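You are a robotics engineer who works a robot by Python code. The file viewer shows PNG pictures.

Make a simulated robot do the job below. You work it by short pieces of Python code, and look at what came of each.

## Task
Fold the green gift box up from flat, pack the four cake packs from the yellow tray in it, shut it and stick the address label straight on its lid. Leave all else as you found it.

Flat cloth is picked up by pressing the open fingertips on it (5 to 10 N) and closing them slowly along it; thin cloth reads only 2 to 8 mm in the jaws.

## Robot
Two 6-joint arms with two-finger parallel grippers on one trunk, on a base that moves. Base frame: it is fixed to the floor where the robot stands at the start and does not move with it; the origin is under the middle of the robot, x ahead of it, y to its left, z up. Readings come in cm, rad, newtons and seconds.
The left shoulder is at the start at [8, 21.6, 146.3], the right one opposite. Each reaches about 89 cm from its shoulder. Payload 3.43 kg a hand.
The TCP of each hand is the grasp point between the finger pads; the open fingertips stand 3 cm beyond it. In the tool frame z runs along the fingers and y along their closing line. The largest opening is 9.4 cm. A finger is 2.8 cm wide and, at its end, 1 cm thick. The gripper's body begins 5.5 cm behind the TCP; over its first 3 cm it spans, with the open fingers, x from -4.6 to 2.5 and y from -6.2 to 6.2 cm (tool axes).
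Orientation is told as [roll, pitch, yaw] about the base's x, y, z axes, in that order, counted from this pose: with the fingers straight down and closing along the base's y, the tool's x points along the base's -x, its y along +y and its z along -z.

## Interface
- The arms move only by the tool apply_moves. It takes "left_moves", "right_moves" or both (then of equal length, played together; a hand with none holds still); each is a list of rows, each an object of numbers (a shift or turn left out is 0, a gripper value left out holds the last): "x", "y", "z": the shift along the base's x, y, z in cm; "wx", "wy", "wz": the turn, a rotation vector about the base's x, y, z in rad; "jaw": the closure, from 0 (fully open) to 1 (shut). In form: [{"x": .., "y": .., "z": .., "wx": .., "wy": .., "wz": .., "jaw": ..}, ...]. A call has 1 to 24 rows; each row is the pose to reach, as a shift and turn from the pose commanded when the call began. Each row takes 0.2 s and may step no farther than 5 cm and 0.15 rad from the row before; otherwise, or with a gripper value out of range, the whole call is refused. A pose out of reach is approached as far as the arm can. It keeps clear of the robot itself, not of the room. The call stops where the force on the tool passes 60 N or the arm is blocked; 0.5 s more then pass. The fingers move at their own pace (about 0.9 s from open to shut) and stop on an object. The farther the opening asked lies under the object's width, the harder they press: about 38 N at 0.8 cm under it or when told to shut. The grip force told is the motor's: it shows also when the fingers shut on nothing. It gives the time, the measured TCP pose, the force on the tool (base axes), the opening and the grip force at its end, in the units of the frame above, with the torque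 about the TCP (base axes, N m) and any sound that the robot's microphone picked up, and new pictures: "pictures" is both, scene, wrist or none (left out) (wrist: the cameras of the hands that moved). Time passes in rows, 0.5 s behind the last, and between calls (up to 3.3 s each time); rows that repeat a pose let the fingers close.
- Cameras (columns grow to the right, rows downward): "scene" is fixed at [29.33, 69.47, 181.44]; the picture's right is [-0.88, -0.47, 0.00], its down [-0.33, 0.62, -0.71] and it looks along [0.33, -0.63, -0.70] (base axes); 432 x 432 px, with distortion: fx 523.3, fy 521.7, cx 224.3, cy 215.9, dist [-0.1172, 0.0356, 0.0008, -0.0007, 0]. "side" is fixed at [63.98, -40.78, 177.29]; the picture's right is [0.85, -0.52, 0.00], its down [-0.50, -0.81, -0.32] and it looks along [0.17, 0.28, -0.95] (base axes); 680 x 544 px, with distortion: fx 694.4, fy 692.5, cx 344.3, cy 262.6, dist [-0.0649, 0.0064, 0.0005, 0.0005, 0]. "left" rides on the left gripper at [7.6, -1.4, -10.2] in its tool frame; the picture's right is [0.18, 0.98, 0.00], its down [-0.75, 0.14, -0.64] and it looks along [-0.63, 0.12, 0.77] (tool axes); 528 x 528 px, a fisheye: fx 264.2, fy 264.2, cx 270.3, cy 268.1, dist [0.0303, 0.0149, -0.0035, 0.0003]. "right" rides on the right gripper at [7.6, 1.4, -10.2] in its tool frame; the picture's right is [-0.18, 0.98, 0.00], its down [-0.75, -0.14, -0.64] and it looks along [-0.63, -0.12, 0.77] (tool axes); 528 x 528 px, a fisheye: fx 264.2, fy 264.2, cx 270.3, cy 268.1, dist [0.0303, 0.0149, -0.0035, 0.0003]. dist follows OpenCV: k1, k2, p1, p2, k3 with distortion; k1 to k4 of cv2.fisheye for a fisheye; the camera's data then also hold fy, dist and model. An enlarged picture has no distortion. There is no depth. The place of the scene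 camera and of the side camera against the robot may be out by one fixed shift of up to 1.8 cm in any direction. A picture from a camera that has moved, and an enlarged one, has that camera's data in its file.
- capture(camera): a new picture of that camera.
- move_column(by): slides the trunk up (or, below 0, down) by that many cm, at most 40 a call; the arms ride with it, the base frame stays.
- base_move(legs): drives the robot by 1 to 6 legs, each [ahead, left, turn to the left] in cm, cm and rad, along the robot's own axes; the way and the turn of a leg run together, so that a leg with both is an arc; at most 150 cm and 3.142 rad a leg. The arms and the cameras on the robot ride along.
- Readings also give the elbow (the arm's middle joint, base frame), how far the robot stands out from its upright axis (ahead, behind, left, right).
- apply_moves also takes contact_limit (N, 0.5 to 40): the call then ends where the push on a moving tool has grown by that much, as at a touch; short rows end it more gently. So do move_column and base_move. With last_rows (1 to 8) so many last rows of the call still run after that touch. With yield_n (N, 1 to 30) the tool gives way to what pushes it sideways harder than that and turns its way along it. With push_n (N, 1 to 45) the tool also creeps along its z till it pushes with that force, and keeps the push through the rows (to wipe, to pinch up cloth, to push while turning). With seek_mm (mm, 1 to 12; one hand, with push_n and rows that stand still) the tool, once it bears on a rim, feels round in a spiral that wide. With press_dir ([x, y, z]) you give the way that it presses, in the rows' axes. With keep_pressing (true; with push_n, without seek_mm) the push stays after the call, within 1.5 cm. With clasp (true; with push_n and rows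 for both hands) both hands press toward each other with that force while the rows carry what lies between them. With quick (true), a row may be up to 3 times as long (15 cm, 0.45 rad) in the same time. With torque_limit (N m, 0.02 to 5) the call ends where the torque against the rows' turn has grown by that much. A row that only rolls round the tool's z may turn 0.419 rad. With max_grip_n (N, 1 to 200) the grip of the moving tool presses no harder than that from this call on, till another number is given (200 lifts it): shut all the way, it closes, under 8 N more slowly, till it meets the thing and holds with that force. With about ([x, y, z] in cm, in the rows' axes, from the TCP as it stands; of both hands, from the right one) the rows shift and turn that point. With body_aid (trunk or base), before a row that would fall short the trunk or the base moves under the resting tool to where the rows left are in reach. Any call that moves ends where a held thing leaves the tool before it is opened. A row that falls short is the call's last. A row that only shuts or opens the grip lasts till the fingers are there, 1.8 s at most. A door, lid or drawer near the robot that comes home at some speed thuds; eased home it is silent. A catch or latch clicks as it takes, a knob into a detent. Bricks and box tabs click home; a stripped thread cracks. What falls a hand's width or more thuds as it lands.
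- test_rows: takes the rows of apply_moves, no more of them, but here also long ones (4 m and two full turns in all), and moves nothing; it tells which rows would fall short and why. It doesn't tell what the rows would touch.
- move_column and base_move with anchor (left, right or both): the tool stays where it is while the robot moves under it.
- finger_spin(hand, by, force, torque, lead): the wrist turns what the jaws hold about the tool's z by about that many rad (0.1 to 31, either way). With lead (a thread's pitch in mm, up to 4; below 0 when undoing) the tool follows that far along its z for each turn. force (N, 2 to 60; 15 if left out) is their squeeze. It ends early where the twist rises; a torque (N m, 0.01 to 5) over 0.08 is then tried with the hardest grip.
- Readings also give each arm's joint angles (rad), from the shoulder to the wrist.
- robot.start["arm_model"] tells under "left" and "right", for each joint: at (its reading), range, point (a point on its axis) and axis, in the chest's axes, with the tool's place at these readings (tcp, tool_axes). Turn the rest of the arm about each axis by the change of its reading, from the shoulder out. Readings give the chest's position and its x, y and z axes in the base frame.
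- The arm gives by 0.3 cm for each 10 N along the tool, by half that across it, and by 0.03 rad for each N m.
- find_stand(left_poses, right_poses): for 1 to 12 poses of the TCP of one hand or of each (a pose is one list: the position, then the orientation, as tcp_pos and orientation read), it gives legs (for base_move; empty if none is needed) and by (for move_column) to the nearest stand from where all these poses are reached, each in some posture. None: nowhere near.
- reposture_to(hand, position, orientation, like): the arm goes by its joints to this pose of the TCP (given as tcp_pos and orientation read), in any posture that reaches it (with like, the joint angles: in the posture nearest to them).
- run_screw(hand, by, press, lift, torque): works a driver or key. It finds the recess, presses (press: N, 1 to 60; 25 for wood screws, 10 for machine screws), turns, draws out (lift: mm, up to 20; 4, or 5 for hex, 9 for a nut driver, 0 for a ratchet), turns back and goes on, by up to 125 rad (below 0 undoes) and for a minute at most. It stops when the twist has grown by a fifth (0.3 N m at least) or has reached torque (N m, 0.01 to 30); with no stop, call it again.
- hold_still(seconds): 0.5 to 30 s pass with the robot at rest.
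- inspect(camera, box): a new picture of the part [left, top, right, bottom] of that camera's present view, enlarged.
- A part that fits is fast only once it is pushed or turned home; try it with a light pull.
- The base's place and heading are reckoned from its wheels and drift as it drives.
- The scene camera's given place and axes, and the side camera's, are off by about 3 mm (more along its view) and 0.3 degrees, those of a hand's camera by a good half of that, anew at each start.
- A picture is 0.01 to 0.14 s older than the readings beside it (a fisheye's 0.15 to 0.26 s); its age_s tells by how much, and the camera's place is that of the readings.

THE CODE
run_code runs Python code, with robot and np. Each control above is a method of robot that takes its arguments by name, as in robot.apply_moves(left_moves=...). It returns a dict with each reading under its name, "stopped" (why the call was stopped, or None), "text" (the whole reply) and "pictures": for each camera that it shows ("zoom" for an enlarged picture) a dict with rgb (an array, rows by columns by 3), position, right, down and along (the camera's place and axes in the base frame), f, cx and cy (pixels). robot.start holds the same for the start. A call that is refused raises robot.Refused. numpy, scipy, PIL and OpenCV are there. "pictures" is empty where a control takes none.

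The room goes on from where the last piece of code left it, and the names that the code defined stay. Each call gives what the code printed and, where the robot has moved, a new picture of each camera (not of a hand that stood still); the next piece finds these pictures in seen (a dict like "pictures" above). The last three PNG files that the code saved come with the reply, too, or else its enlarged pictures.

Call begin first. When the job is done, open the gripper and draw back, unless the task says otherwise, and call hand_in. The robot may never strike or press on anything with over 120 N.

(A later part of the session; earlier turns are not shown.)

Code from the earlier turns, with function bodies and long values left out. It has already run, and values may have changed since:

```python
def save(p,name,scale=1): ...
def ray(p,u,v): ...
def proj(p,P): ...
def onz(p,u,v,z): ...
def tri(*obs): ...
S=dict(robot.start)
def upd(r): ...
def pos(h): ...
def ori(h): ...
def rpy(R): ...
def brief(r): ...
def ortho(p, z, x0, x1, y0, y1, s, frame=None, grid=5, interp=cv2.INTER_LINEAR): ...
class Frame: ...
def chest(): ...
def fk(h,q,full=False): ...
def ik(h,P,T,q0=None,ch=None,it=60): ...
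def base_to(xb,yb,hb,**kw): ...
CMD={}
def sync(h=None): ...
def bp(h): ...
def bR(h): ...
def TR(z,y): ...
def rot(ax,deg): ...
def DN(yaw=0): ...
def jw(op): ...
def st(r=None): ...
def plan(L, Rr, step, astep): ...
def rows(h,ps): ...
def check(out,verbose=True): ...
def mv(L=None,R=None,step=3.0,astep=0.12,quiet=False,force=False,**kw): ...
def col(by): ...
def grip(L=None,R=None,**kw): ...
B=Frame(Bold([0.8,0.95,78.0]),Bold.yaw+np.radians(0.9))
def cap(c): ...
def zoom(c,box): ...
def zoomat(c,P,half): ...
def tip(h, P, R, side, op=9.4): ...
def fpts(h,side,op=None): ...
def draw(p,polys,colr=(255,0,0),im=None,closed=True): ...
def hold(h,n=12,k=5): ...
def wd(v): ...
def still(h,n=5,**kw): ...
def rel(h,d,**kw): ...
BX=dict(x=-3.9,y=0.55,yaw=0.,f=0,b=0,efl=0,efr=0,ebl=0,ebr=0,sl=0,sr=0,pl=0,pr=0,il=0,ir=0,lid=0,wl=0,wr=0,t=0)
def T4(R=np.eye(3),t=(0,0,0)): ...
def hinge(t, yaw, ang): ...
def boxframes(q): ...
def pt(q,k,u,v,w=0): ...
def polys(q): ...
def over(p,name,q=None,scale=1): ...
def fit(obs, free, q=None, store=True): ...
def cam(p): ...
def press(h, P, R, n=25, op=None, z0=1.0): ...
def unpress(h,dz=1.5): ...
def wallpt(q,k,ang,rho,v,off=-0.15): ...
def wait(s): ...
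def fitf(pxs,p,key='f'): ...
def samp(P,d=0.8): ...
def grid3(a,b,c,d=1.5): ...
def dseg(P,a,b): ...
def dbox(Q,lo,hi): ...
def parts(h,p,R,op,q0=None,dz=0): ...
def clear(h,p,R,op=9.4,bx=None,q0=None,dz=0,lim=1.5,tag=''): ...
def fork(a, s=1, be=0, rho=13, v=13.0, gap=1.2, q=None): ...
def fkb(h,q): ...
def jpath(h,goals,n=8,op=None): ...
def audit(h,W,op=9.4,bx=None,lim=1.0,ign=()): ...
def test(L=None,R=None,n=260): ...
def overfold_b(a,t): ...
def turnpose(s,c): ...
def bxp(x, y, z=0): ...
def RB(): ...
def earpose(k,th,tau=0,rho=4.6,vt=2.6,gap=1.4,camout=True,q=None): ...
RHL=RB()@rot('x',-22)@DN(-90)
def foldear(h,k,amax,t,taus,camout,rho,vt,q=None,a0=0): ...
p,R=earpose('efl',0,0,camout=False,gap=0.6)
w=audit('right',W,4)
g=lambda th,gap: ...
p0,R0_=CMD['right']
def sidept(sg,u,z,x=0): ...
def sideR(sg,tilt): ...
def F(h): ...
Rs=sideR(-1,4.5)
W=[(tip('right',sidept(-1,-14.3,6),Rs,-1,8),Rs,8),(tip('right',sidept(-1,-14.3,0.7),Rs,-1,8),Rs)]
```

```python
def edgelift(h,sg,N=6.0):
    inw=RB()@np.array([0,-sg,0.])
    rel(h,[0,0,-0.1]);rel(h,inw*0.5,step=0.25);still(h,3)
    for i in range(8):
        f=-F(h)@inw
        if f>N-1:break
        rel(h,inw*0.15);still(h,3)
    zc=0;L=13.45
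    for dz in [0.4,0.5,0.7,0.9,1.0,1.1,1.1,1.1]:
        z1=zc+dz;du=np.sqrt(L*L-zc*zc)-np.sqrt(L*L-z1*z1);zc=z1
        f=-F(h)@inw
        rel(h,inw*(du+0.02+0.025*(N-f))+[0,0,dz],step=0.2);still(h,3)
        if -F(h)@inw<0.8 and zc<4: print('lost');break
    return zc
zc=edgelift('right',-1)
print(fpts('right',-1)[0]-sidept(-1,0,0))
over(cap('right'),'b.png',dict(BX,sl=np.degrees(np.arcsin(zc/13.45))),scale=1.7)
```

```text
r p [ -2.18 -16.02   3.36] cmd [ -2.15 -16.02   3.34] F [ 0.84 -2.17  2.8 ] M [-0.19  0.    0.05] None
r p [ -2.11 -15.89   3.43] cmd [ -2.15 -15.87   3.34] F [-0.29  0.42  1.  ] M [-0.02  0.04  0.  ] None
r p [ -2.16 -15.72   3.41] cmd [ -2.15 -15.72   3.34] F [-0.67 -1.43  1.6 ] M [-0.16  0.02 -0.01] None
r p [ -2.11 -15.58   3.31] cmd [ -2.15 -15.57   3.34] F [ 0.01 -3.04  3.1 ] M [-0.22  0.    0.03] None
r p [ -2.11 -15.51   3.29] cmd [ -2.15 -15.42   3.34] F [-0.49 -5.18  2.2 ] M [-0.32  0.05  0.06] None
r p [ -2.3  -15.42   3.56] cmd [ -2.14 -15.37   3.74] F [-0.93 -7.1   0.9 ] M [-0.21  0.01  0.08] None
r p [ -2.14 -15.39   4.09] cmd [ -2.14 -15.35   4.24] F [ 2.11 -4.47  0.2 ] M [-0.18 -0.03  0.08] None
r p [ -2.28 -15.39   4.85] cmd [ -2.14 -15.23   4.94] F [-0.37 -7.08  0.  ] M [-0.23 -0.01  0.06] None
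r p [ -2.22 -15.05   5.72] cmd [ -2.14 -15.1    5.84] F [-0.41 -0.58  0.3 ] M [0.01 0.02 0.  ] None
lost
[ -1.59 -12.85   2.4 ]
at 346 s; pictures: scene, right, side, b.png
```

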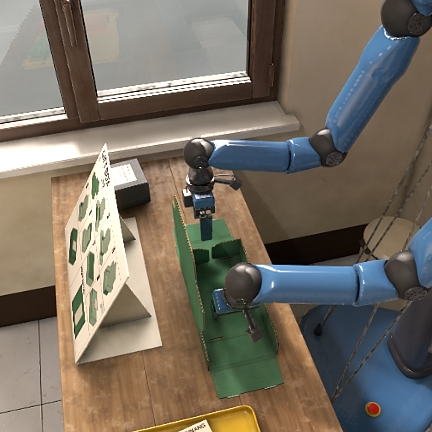

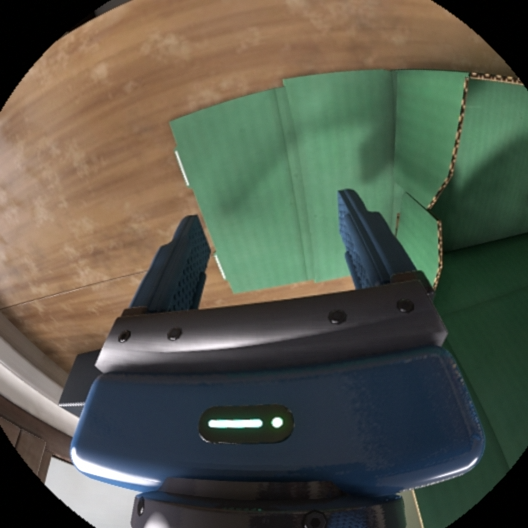

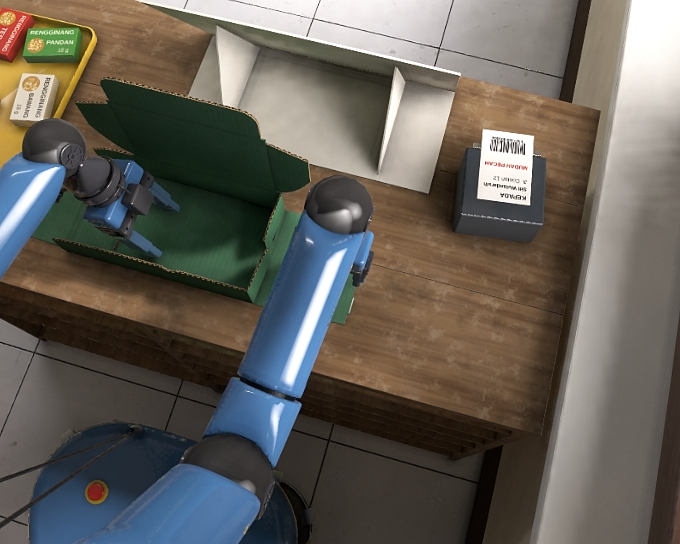

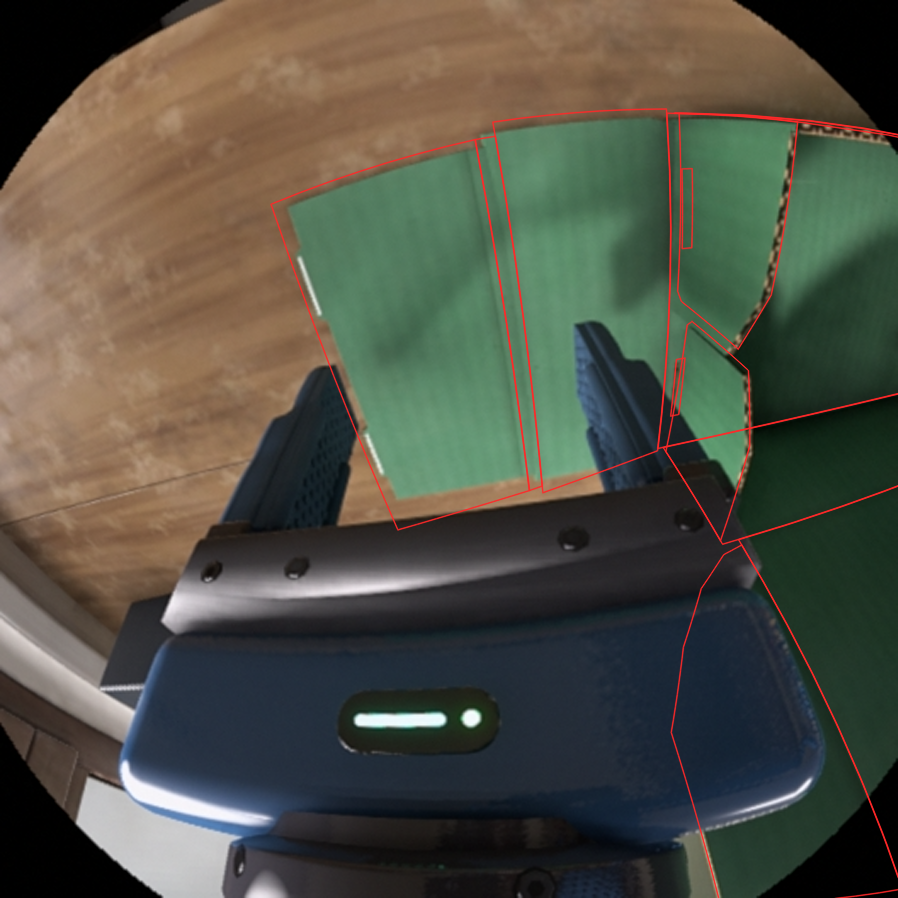

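```python
pr=cap('right')
q=fit([(pr,'il',(6.3,7.05,.15),(289/1.7,208/1.7)),(pr,'il',(6.3,-7.05,.15),(397/1.7,497/1.7))],['sl'],store=False)
q=fit([(pr,'il',(6.3,-7.05,.15),(289/1.7,208/1.7)),(pr,'il',(6.3,7.05,.15),(397/1.7,497/1.7))],['sl'],store=False)
print(pt(q,'il',6.3,0))
Rs=sideR(-1,7)
mv(R=[(tip('right',sidept(-1,-14.2,2.4),Rs,-1,8),Rs),(tip('right',sidept(-1,-14.2,0.7),Rs,-1,8),Rs)],quiet=True,step=1)
r=mv(R=[(tip('right',sidept(-1,-14.2,-0.5),Rs,-1,8),Rs)],step=0.15,contact_limit=3,quiet=True)
rel('right',[0,0.7,-0.05],step=0.25);still('right',4)
z=zoomat('right',sidept(-1,-13.4,0.3),50);save(draw(z,[fpts('right',-1)]),'a.png')
```

```text
{'sl': 47.04} rms 6.041
{'sl': 0.96} rms 0.196
[ -2.2  -19.36   0.37]
t=349.3 stop=stopped in row 6 (right hand): the force on the tool changed by as much as was asked; the commanded pose now lies on the row's line, as far along as the tool got
 l p=[-2.58 12.07  3.55] z=[ 0.   -0.38 -0.92] y=[ 1.   -0.01  0.  ] F=[-1.23  3.5  23.8 ] M=[0.11 0.22 0.03] op=6.54 g=0.1
 r p=[ -2.28 -16.49   3.42] z=[-0.    0.11 -0.99] y=[0.01 0.99 0.11] F=[-0.2 -0.5  0.4] M=[-0.01 -0.01 -0.01] op=7.96 g=0.1
r p [ -2.16 -15.75   3.61] cmd [ -2.28 -15.79   3.37] F [ 1.53 -1.44  2.5 ] M [-0.16 -0.05  0.03] None
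at 351 s; pictures: scene, right, side, a.png
```

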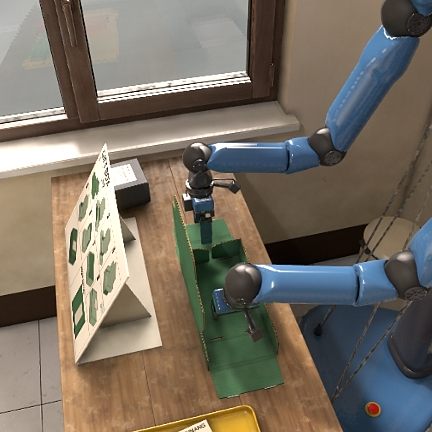

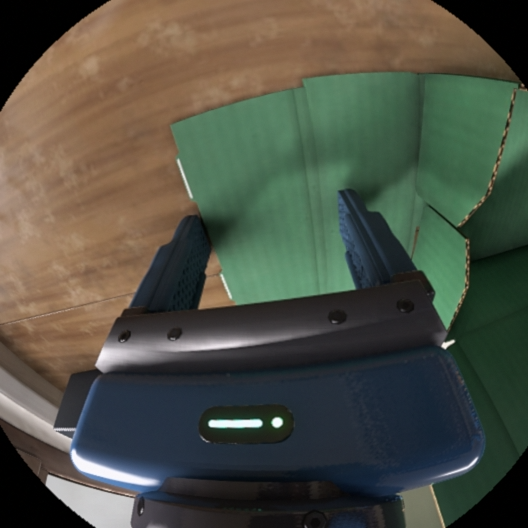

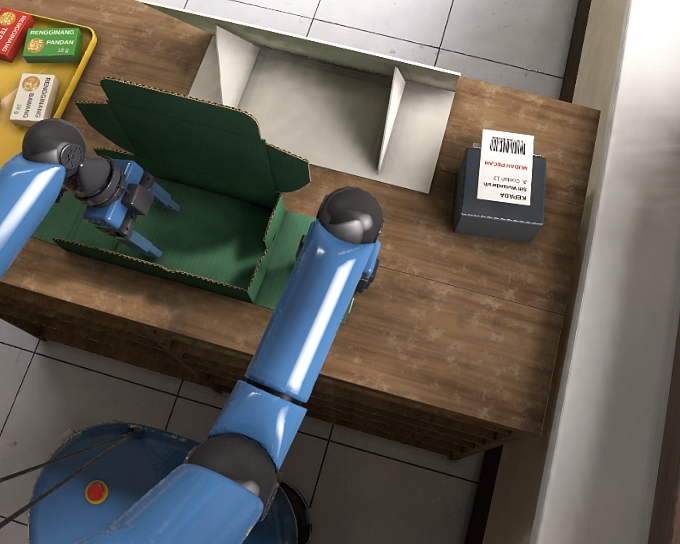

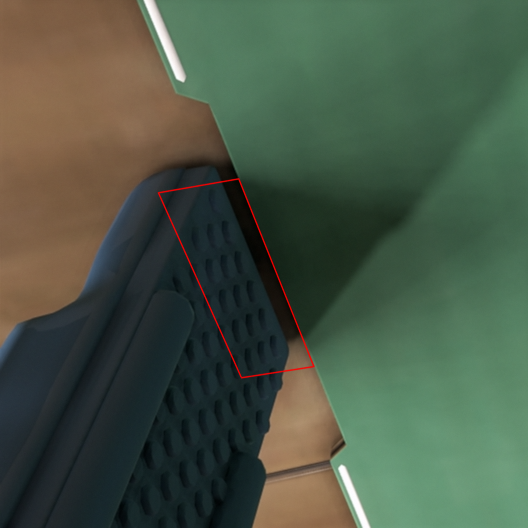

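```python
inw=RB()@np.array([0,1.,0])
r=mv(R=[(None,None)]*7,push_n=9,press_dir=wd(inw))
p=CMD['right'][0].copy();print(fpts('right',-1)[0]-sidept(-1,0,0))
z=zoomat('right',sidept(-1,-13.4,0.3),50);save(draw(z,[fpts('right',-1)]),'a.png')
L=13.45
W=[(p+inw*(L*(1-np.cos(a))+0.25*np.sin(a)*2)+[0,0,L*np.sin(a)],None) for a in np.radians(np.arange(1,24.1,1.15))]
r=mv(R=W,push_n=9,press_dir=wd(inw))
print(fpts('right',-1)[0]-sidept(-1,0,0))
over(cap('right'),'b.png',dict(BX,sl=24),scale=1.7)
```

```text
t=352.7 stop=None
 l p=[-2.58 12.06  3.55] z=[-0.   -0.38 -0.93] y=[ 1.   -0.01  0.  ] F=[-2.66  4.17 23.3 ] M=[ 0.16  0.25 -0.01] op=6.54 g=0.0
 r p=[ -2.29 -15.55   3.58] z=[ 0.    0.11 -0.99] y=[0.01 0.99 0.11] F=[-0.92 -7.67  0.4 ] M=[-0.33  0.02  0.01] op=8.05 g=3.7
[ -1.63 -13.31   0.16]
t=357.3 stop=None
 l p=[-2.58 12.07  3.55] z=[-0.   -0.38 -0.92] y=[ 1.   -0.01  0.  ] F=[-1.92  2.78 23.4 ] M=[ 0.08  0.29 -0.01] op=6.54 g=0.1
 r p=[ -2.22 -12.54   8.98] z=[ 0.    0.12 -0.99] y=[0.01 0.99 0.12] F=[-0.23  0.49 -0.8 ] M=[-0.03 -0.01  0.  ] op=7.93 g=0.1
[ -1.55 -10.2    5.52]
at 357 s; pictures: scene, right, side, a.png, b.png
```

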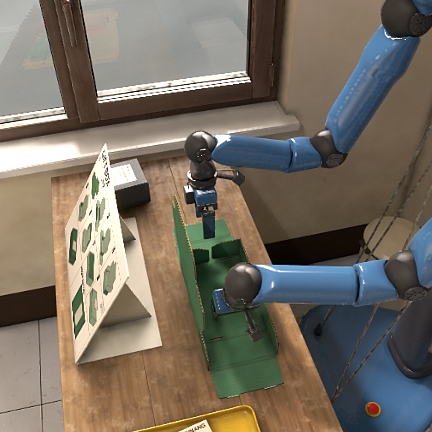

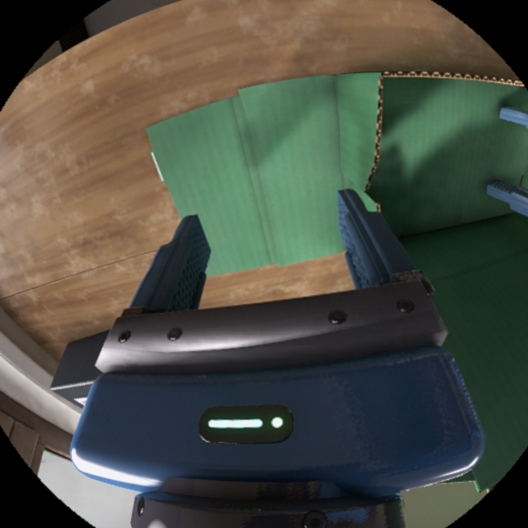

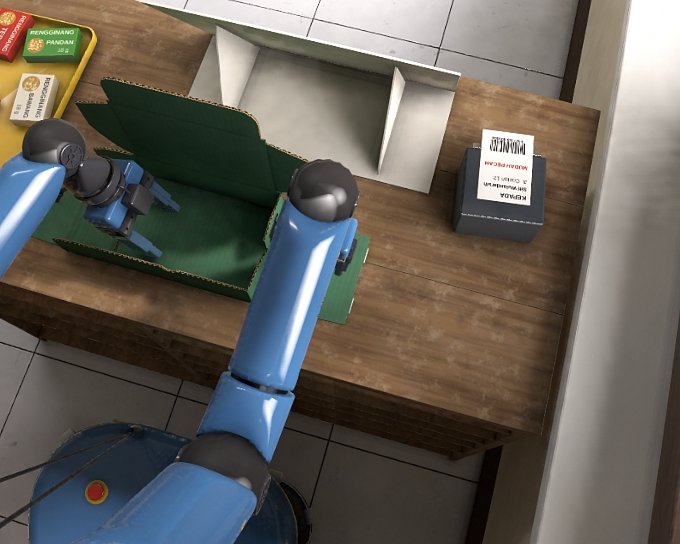

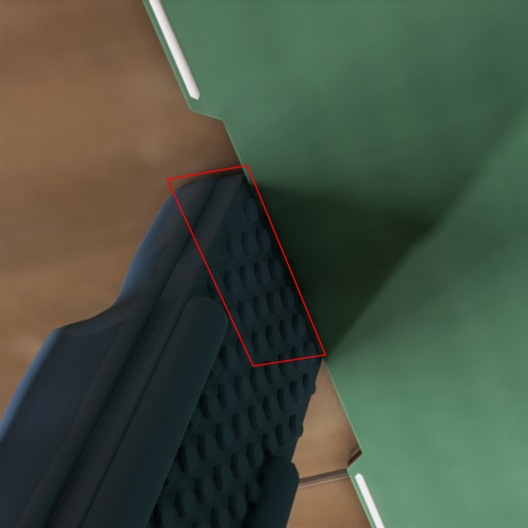

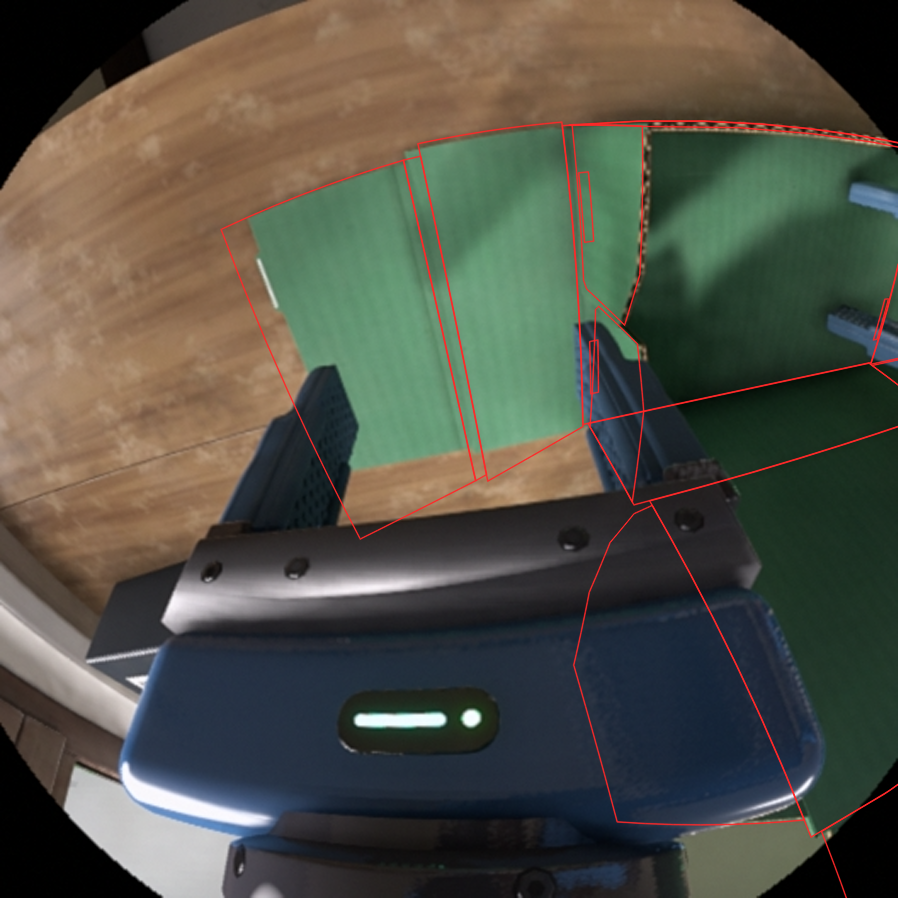

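```python
def fastlift(h,sg,amax=32,tilt=2.4):
    K='L' if h=='left' else 'R';inw=RB()@np.array([0,-sg,0.]);Rs=sideR(sg,tilt);side=sg
    zt=max(fpts(h,side)[0][2],2)
    mv(**{K:[(tip(h,sidept(sg,-14.1,zt),Rs,side),Rs,9.4),(tip(h,sidept(sg,-14.1,0.7),Rs,side),Rs),(None,None),(None,None)]},quiet=True,step=1)
    mv(**{K:[(tip(h,sidept(sg,-14.1,-0.5),Rs,side),Rs)]},step=0.15,contact_limit=3,quiet=True)
    CMD[h]=(CMD[h][0],CMD[h][1]);rel(h,[0,0,-0.18]);rel(h,inw*0.6,step=0.2);still(h,3)
    for i in range(6):
        f=-F(h)@inw-0.45*max(F(h)[2],0)
        if f>7:break
        rel(h,inw*0.14);still(h,2)
    z=zoomat(h,sidept(sg,-13.4,0.3),50);save(draw(z,[fpts(h,side)]),'a.png')
    p=CMD[h][0].copy();L=13.45
    W=[(p+inw*(L*(1-np.cos(a))+0.1*L*np.sin(a))+[0,0,0.18+L*np.sin(a)],None) for a in np.radians(np.linspace(3,amax,8))]
    mv(**{K:W+[(None,None)]},step=3)
    print(fpts(h,side)[0]-sidept(sg,0,0))
fastlift('right',-1)
over(cap('right'),'b.png',dict(BX,sl=30),scale=1.7)
```

```text
t=361.1 stop=stopped in row 6 (right hand): the force on the tool changed by as much as was asked; the commanded pose now lies on the row's line, as far along as the tool got
 l p=[-2.57 12.06  3.55] z=[-0.   -0.38 -0.92] y=[ 1.   -0.01  0.  ] F=[-1.62  2.36 23.7 ] M=[0.09 0.23 0.04] op=6.54 g=0.1
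 r p=[ -2.06 -15.5    3.17] z=[-0.    0.04 -1.  ] y=[0.01 1.   0.04] F=[-0.07  0.07 -0.4 ] M=[0.01 0.   0.01] op=9.38 g=0.0
r p [ -2.11 -15.     3.3 ] cmd [ -2.06 -14.9    2.99] F [-0.71 -2.35  3.8 ] M [-0.21  0.01 -0.08] None
r p [ -2.14 -14.86   3.17] cmd [ -2.06 -14.76   2.99] F [ 1.63 -2.5   2.7 ] M [-0.22 -0.01  0.05] None
r p [ -2.05 -14.76   3.15] cmd [ -2.06 -14.62   2.99] F [ 0.31 -3.6   3.6 ] M [-0.25 -0.03  0.01] None
r p [ -2.04 -14.72   3.14] cmd [ -2.05 -14.48   2.99] F [ 0.47 -4.16  2.  ] M [-0.27 -0.01 -0.05] None
r p [ -2.06 -14.57   3.14] cmd [ -2.05 -14.34   2.99] F [-0.75 -8.51  2.9 ] M [-0.32 -0.02 -0.04] None
t=369.2 stop=None
 l p=[-2.57 12.06  3.55] z=[-0.   -0.38 -0.92] y=[ 1.   -0.01  0.  ] F=[-2.21  3.19 21.9 ] M=[0.11 0.22 0.06] op=6.54 g=0.0
 r p=[ -2.11 -11.67  10.39] z=[-0.    0.04 -1.  ] y=[0.01 1.   0.04] F=[0.35 0.08 0.7 ] M=[-0.01 -0.01 -0.02] op=9.36 g=0.1
[ -1.46 -10.31   7.2 ]
at 369 s; pictures: scene, right, side, a.png, b.png
```

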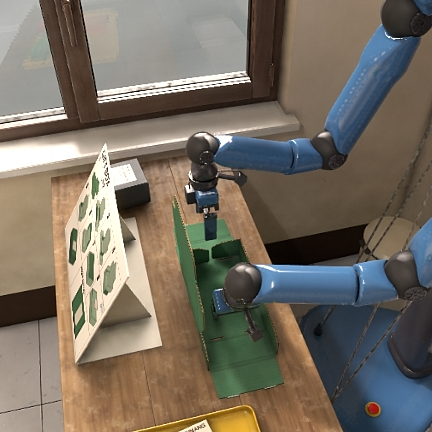

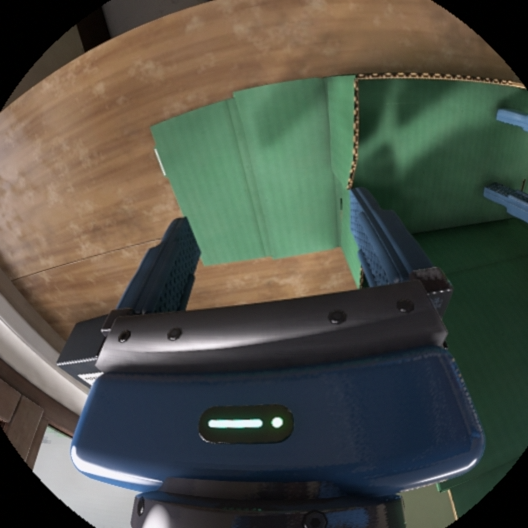

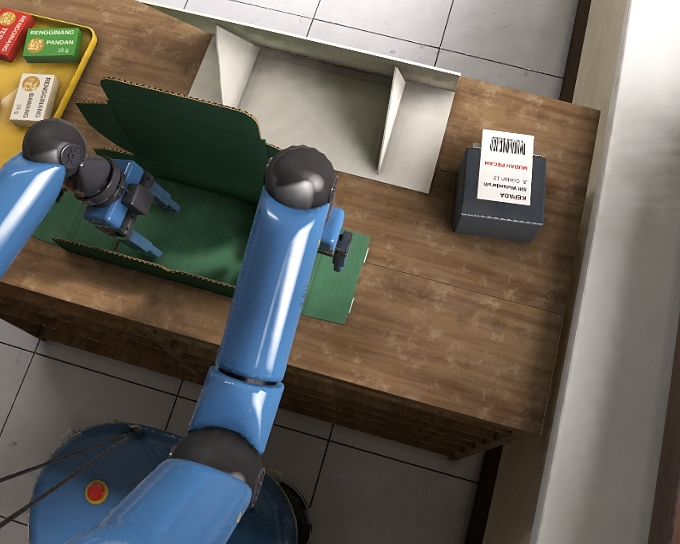

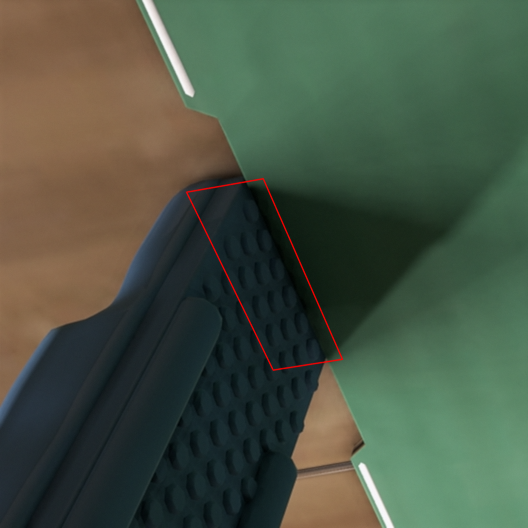

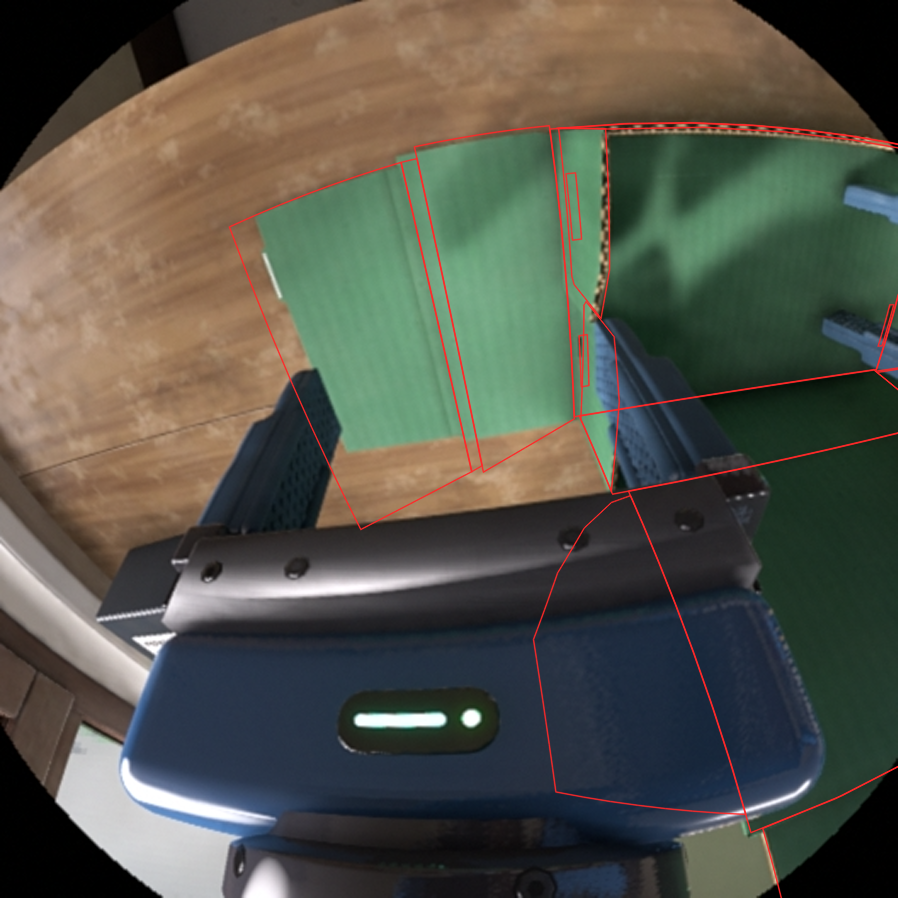

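```python
unpress('left',2)
WL=[(CMD['left'][0]+[-1,3,10],rot('y',-12)@CMD['left'][1]),([-6,37,17],rot('y',-20)@DN(-40))]
audit('left',WL,6.5);mv(L=WL,quiet=True)
def tippose(sg,a,u=5.5):
    Rg=RB()@DN(-90*sg);P=pt(BX,'f',4.9,0);P=bxp(-7.65+4.9*np.cos(np.radians(180-BX['f'])),sg*(11.8-u),5.05)
    A=sidept(sg,0,0.0);Rr=rot(RB()[:,0],-sg*a)
    return A+Rr@(P-A),Rr@Rg
p,R=tippose(-1,0)
W=[(CMD['right'][0]+[0,0,3],rot('y',-12)@DN(20),5),(p+[0,0,7.5],rot('y',-15)@R),(p+[0,0,3],R),(p,R)]
w=audit('right',W,9.4)
for a in(20,45):clear('right',*tippose(-1,a),0.6,dict(BX,x=60))
if not w:
    mv(R=W+[(None,None)]*3,step=2)
    over(cap('right'),'b.png',scale=1.7)
```

```text
audit left {}
audit right {}
 r err 0.0 [-0.1   0.03  1.76  0.35 -1.75 -1.4 ] 
 r err 0.0 [ 0.19  0.04  1.63  0.79 -1.78 -1.63] 
t=378.7 stop=None
 l p=[-6.24 36.95 15.77] z=[ 0.34  0.   -0.94] y=[0.6  0.77 0.22] F=[ 0.02 -0.71 -0.9 ] M=[-0.04 -0.01 -0.04] op=6.55 g=0.0
 r p=[-9.71 -0.15  5.13] z=[ 0.  0. -1.] y=[-1.    0.01  0.  ] F=[1.19 0.53 0.1 ] M=[0.01 0.   0.03] op=5.04 g=0.1
at 379 s; pictures: scene, right, left, side, b.png
```

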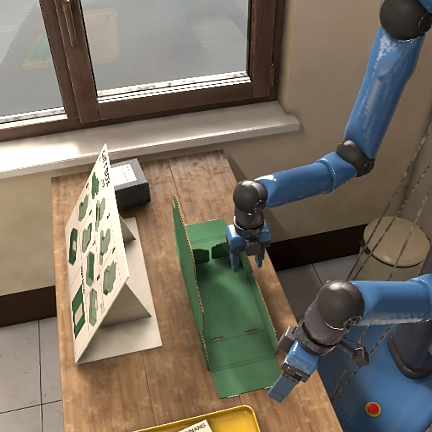

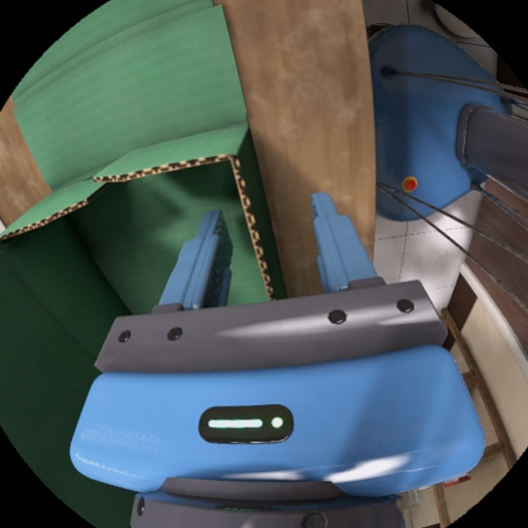

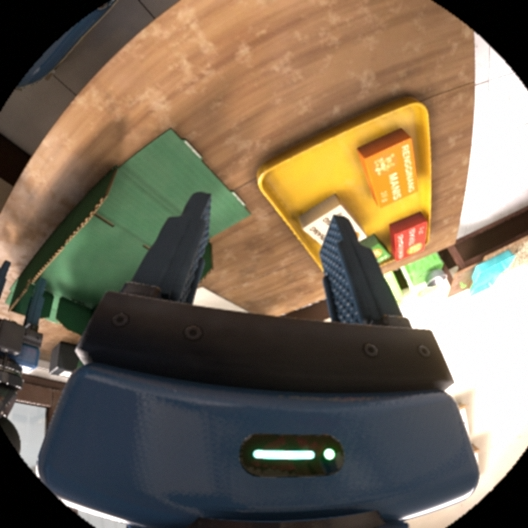

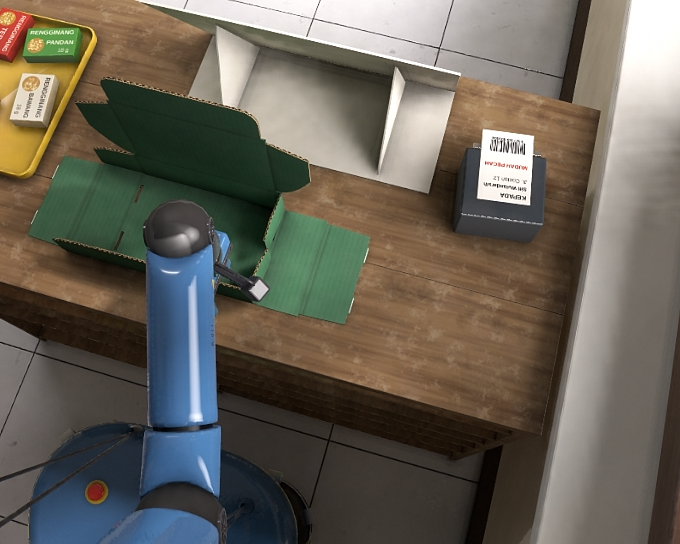

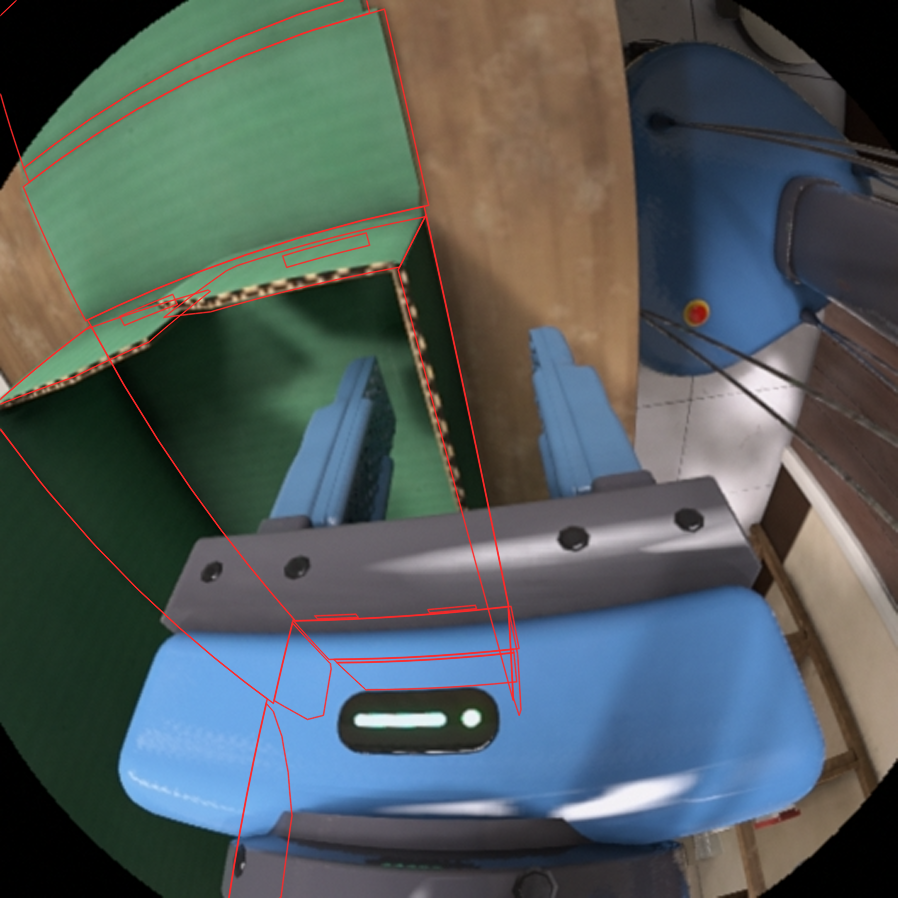

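```python
mv(R=[(None,None,1.3)]*4+[(None,None,0)]*6,max_grip_n=28)
def tp(sg,a):
    p,R=tippose(sg,a);return p+[0,0,min(a/30,0.25)],R
mv(R=[tp(-1,a) for a in(3,6,9,12,15)]+[(None,None)]*3)
if np.linalg.norm(F('right'))<8:
    mv(R=[tp(-1,a) for a in range(18,46,3)]+[(None,None)]*3)
save(zoomat('scene',[-2,0,10],110),'a.png',1.7)
```

```text
t=383.6 stop=None
 l p=[-6.23 36.95 15.76] z=[ 0.34  0.   -0.94] y=[0.6  0.77 0.22] F=[-0.56 -0.3  -0.7 ] M=[-0.    0.04  0.01] op=6.55 g=0.2
 r p=[-9.69 -0.19  5.13] z=[-0. -0. -1.] y=[-1.    0.01  0.  ] F=[-0.01  0.28  1.4 ] M=[ 0.01 -0.01  0.03] op=0.68 g=22.1
t=385.3 stop=None
 l p=[-6.22 36.96 15.76] z=[ 0.34  0.   -0.94] y=[0.6  0.77 0.22] F=[-0.08  0.49 -0.7 ] M=[-0.02  0.01  0.  ] op=6.55 g=0.1
 r p=[-9.7  -1.67  6.68] z=[ 0.    0.25 -0.97] y=[-1.    0.01 -0.  ] F=[0.13 0.57 0.1 ] M=[-0.19 -0.04 -0.02] op=0.68 g=21.7
t=388.0 stop=None
 l p=[-6.23 36.95 15.77] z=[ 0.34  0.   -0.94] y=[0.6  0.77 0.22] F=[ 0.5  -0.06 -0.3 ] M=[-0.    0.01 -0.01] op=6.55 g=0.1
 r p=[-9.68 -5.6   7.91] z=[ 0.    0.7  -0.71] y=[-1.    0.01  0.  ] F=[0.69 0.59 1.6 ] M=[-0.16  0.02 -0.05] op=0.68 g=21.7
at 388 s; pictures: scene, right, side, a.png
```

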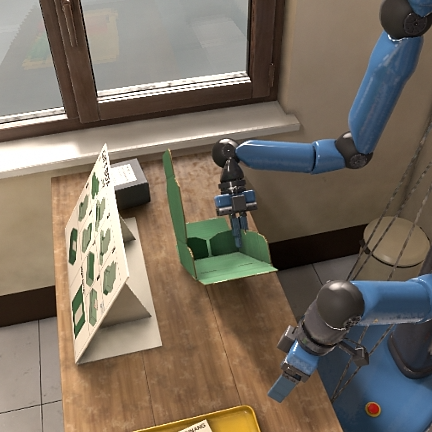

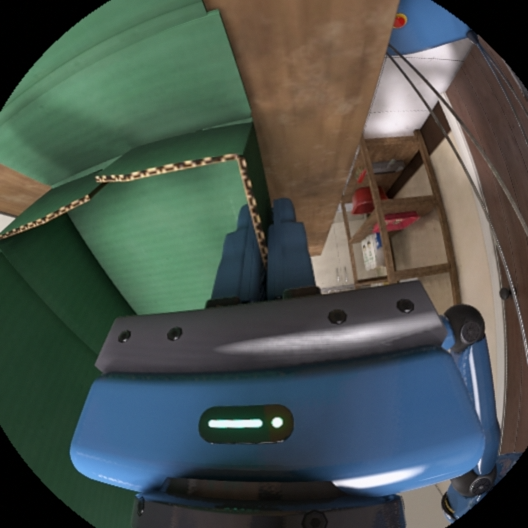

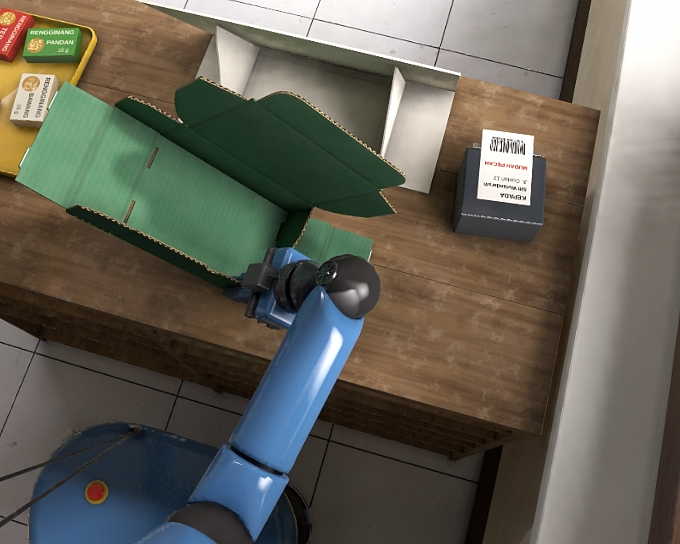

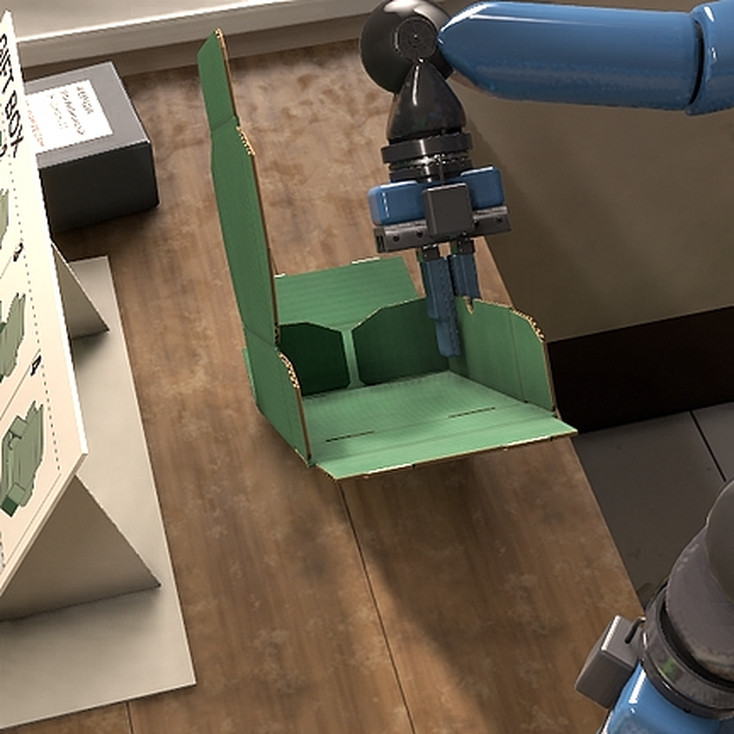

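```python
mv(R=[tp(-1,a) for a in(48,51,55)],quiet=True);wait(4)
mv(R=[tp(-1,a) for a in list(range(52,0,-3))+[0]]+[(None,None)]*3,quiet=True)
mv(R=[(None,None,5)]*6,max_grip_n=200)
p,R=CMD['right']
mv(R=[(p+[0,0,3],R),(p+[0,0,7.5],rot('y',-15)@R),(bxp(-1,-20,15),rot('y',-15)@RB()@DN(0),9.4)]+[(None,None)]*3,step=2)
over(cap('right'),'b.png',dict(BX,sl=25),scale=1.7)
over(zoomat('scene',[-2,0,5],90),'a.png',dict(BX,sl=25),scale=1.7)
```

```text
t=399.4 stop=None
 l p=[-6.22 36.95 15.76] z=[ 0.34  0.   -0.94] y=[0.6  0.77 0.22] F=[-0.34 -0.36  0.  ] M=[-0.04 -0.02  0.01] op=6.55 g=0.0
 r p=[-9.73 -0.26  4.98] z=[-0. -0. -1.] y=[-1.    0.01  0.  ] F=[ 1.26  0.32 -0.7 ] M=[-0.01  0.01  0.01] op=5.03 g=0.0
t=403.9 stop=None
 l p=[-6.23 36.95 15.77] z=[ 0.34  0.   -0.94] y=[0.6  0.77 0.22] F=[-0.15  0.28  0.4 ] M=[ 0.03 -0.01  0.01] op=6.55 g=0.1
 r p=[ -3.06 -13.97  15.09] z=[ 0.26 -0.   -0.97] y=[0.01 1.   0.  ] F=[-0.21 -0.08  0.5 ] M=[-0.02 -0.01 -0.02] op=9.41 g=0.0
at 404 s; pictures: scene, right, side, b.png, a.png
```

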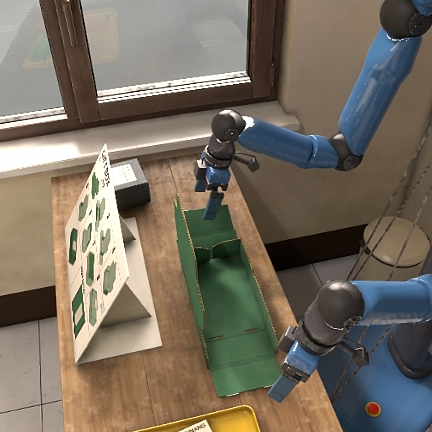

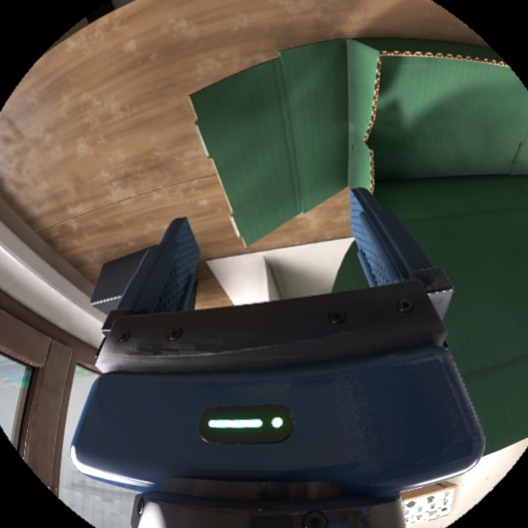

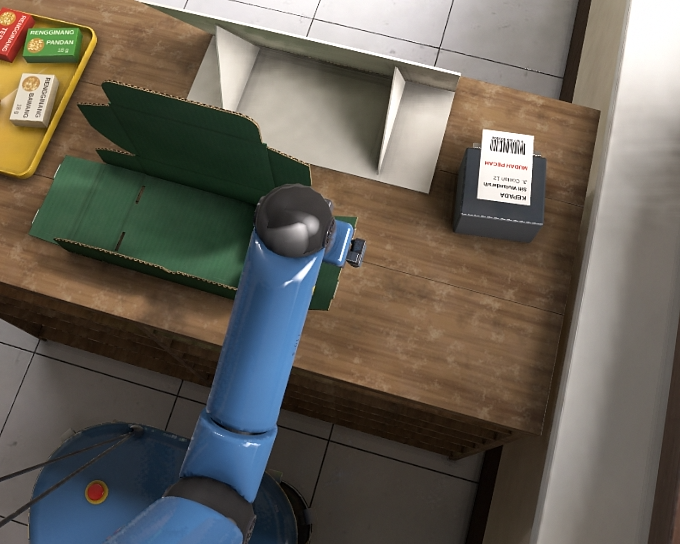

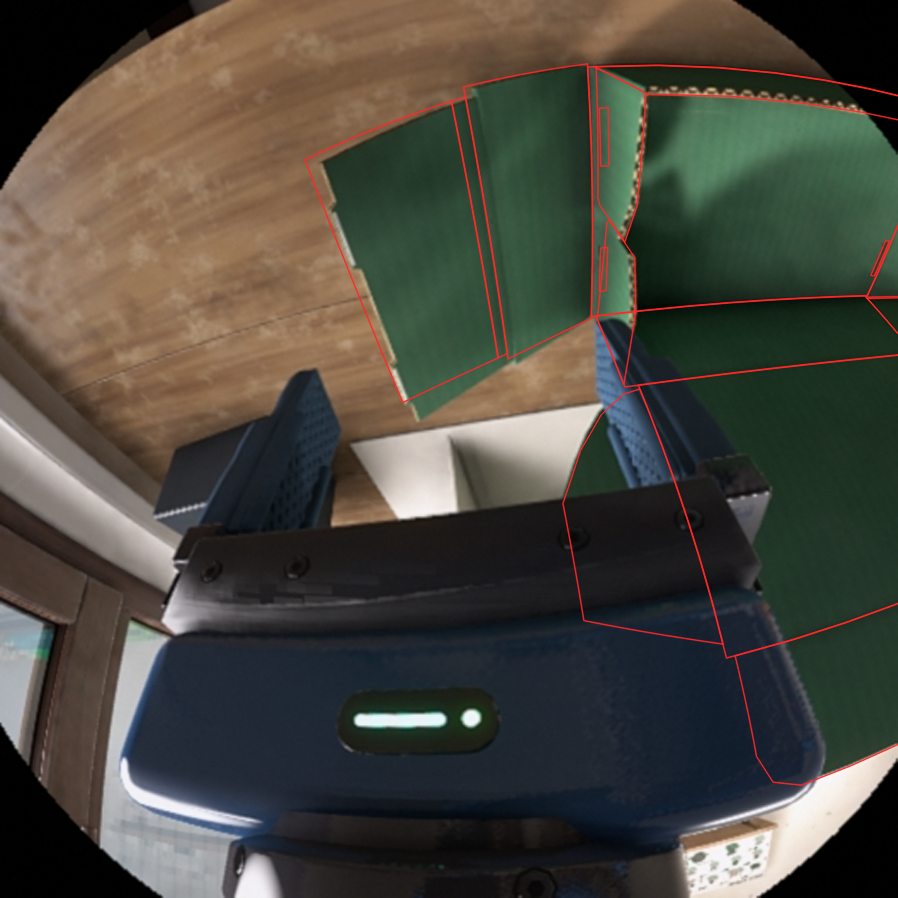

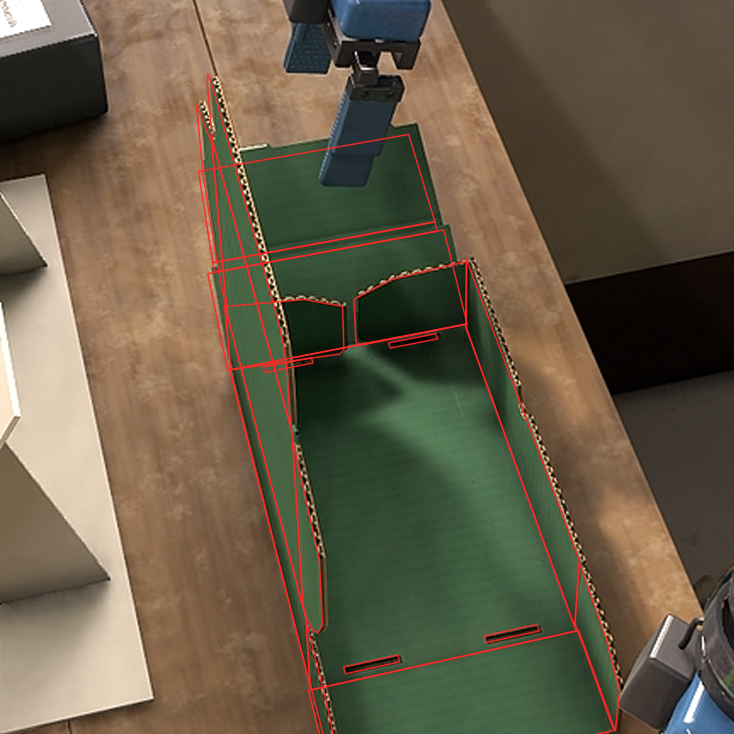

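```python
BX.update(x=-2.08,sl=30,b=91)
PHL=bxp(-0.8,5.5)
W=[(PHL+[-1,3,12]-3*RHL[:,2],rot('y',-10)@RHL,6.5),(PHL+[0,0,2]-3*RHL[:,2],RHL)]
audit('left',W,6.5);mv(L=W,quiet=True)
press('left',PHL,RHL,26,z0=1.4)
Rn=RB()@rot('y',-40)@DN(0)
def tipc(P,R): return np.array(P,float)-3*R[:,2]
W=[(tipc(bxp(3,-12,15),Rn),Rn,0),(tipc(bxp(4.5,-8,14),Rn),Rn)]
audit('right',W,9.4);mv(R=W,quiet=True)
mv(R=[(tipc(bxp(9.6,-8,14),Rn),Rn),(None,None),(None,None),(tipc(bxp(4.5,-8,14),Rn),Rn),(tipc(bxp(2,-22,15),Rn),Rn,9.4)],step=1)
over(zoomat('scene',[-2,0,5],90),'a.png',dict(BX,b=88),scale=1.7)
```

```text
audit left {}
press left [-2.94 12.42  3.54] [-5.21  1.62 24.5 ] None
audit right {}
t=418.0 stop=None
 l p=[-2.92 12.42  3.54] z=[-0.   -0.37 -0.93] y=[ 1.   -0.01  0.  ] F=[-4.43  1.57 27.  ] M=[ 0.11  0.26 -0.02] op=6.54 g=0.0
 r p=[ -2.39 -16.07  17.33] z=[ 0.64 -0.   -0.76] y=[0.01 1.   0.  ] F=[ 0.37 -0.48  0.  ] M=[ 0.03  0.01 -0.06] op=9.36 g=0.1
at 418 s; pictures: scene, right, left, side, a.png
```

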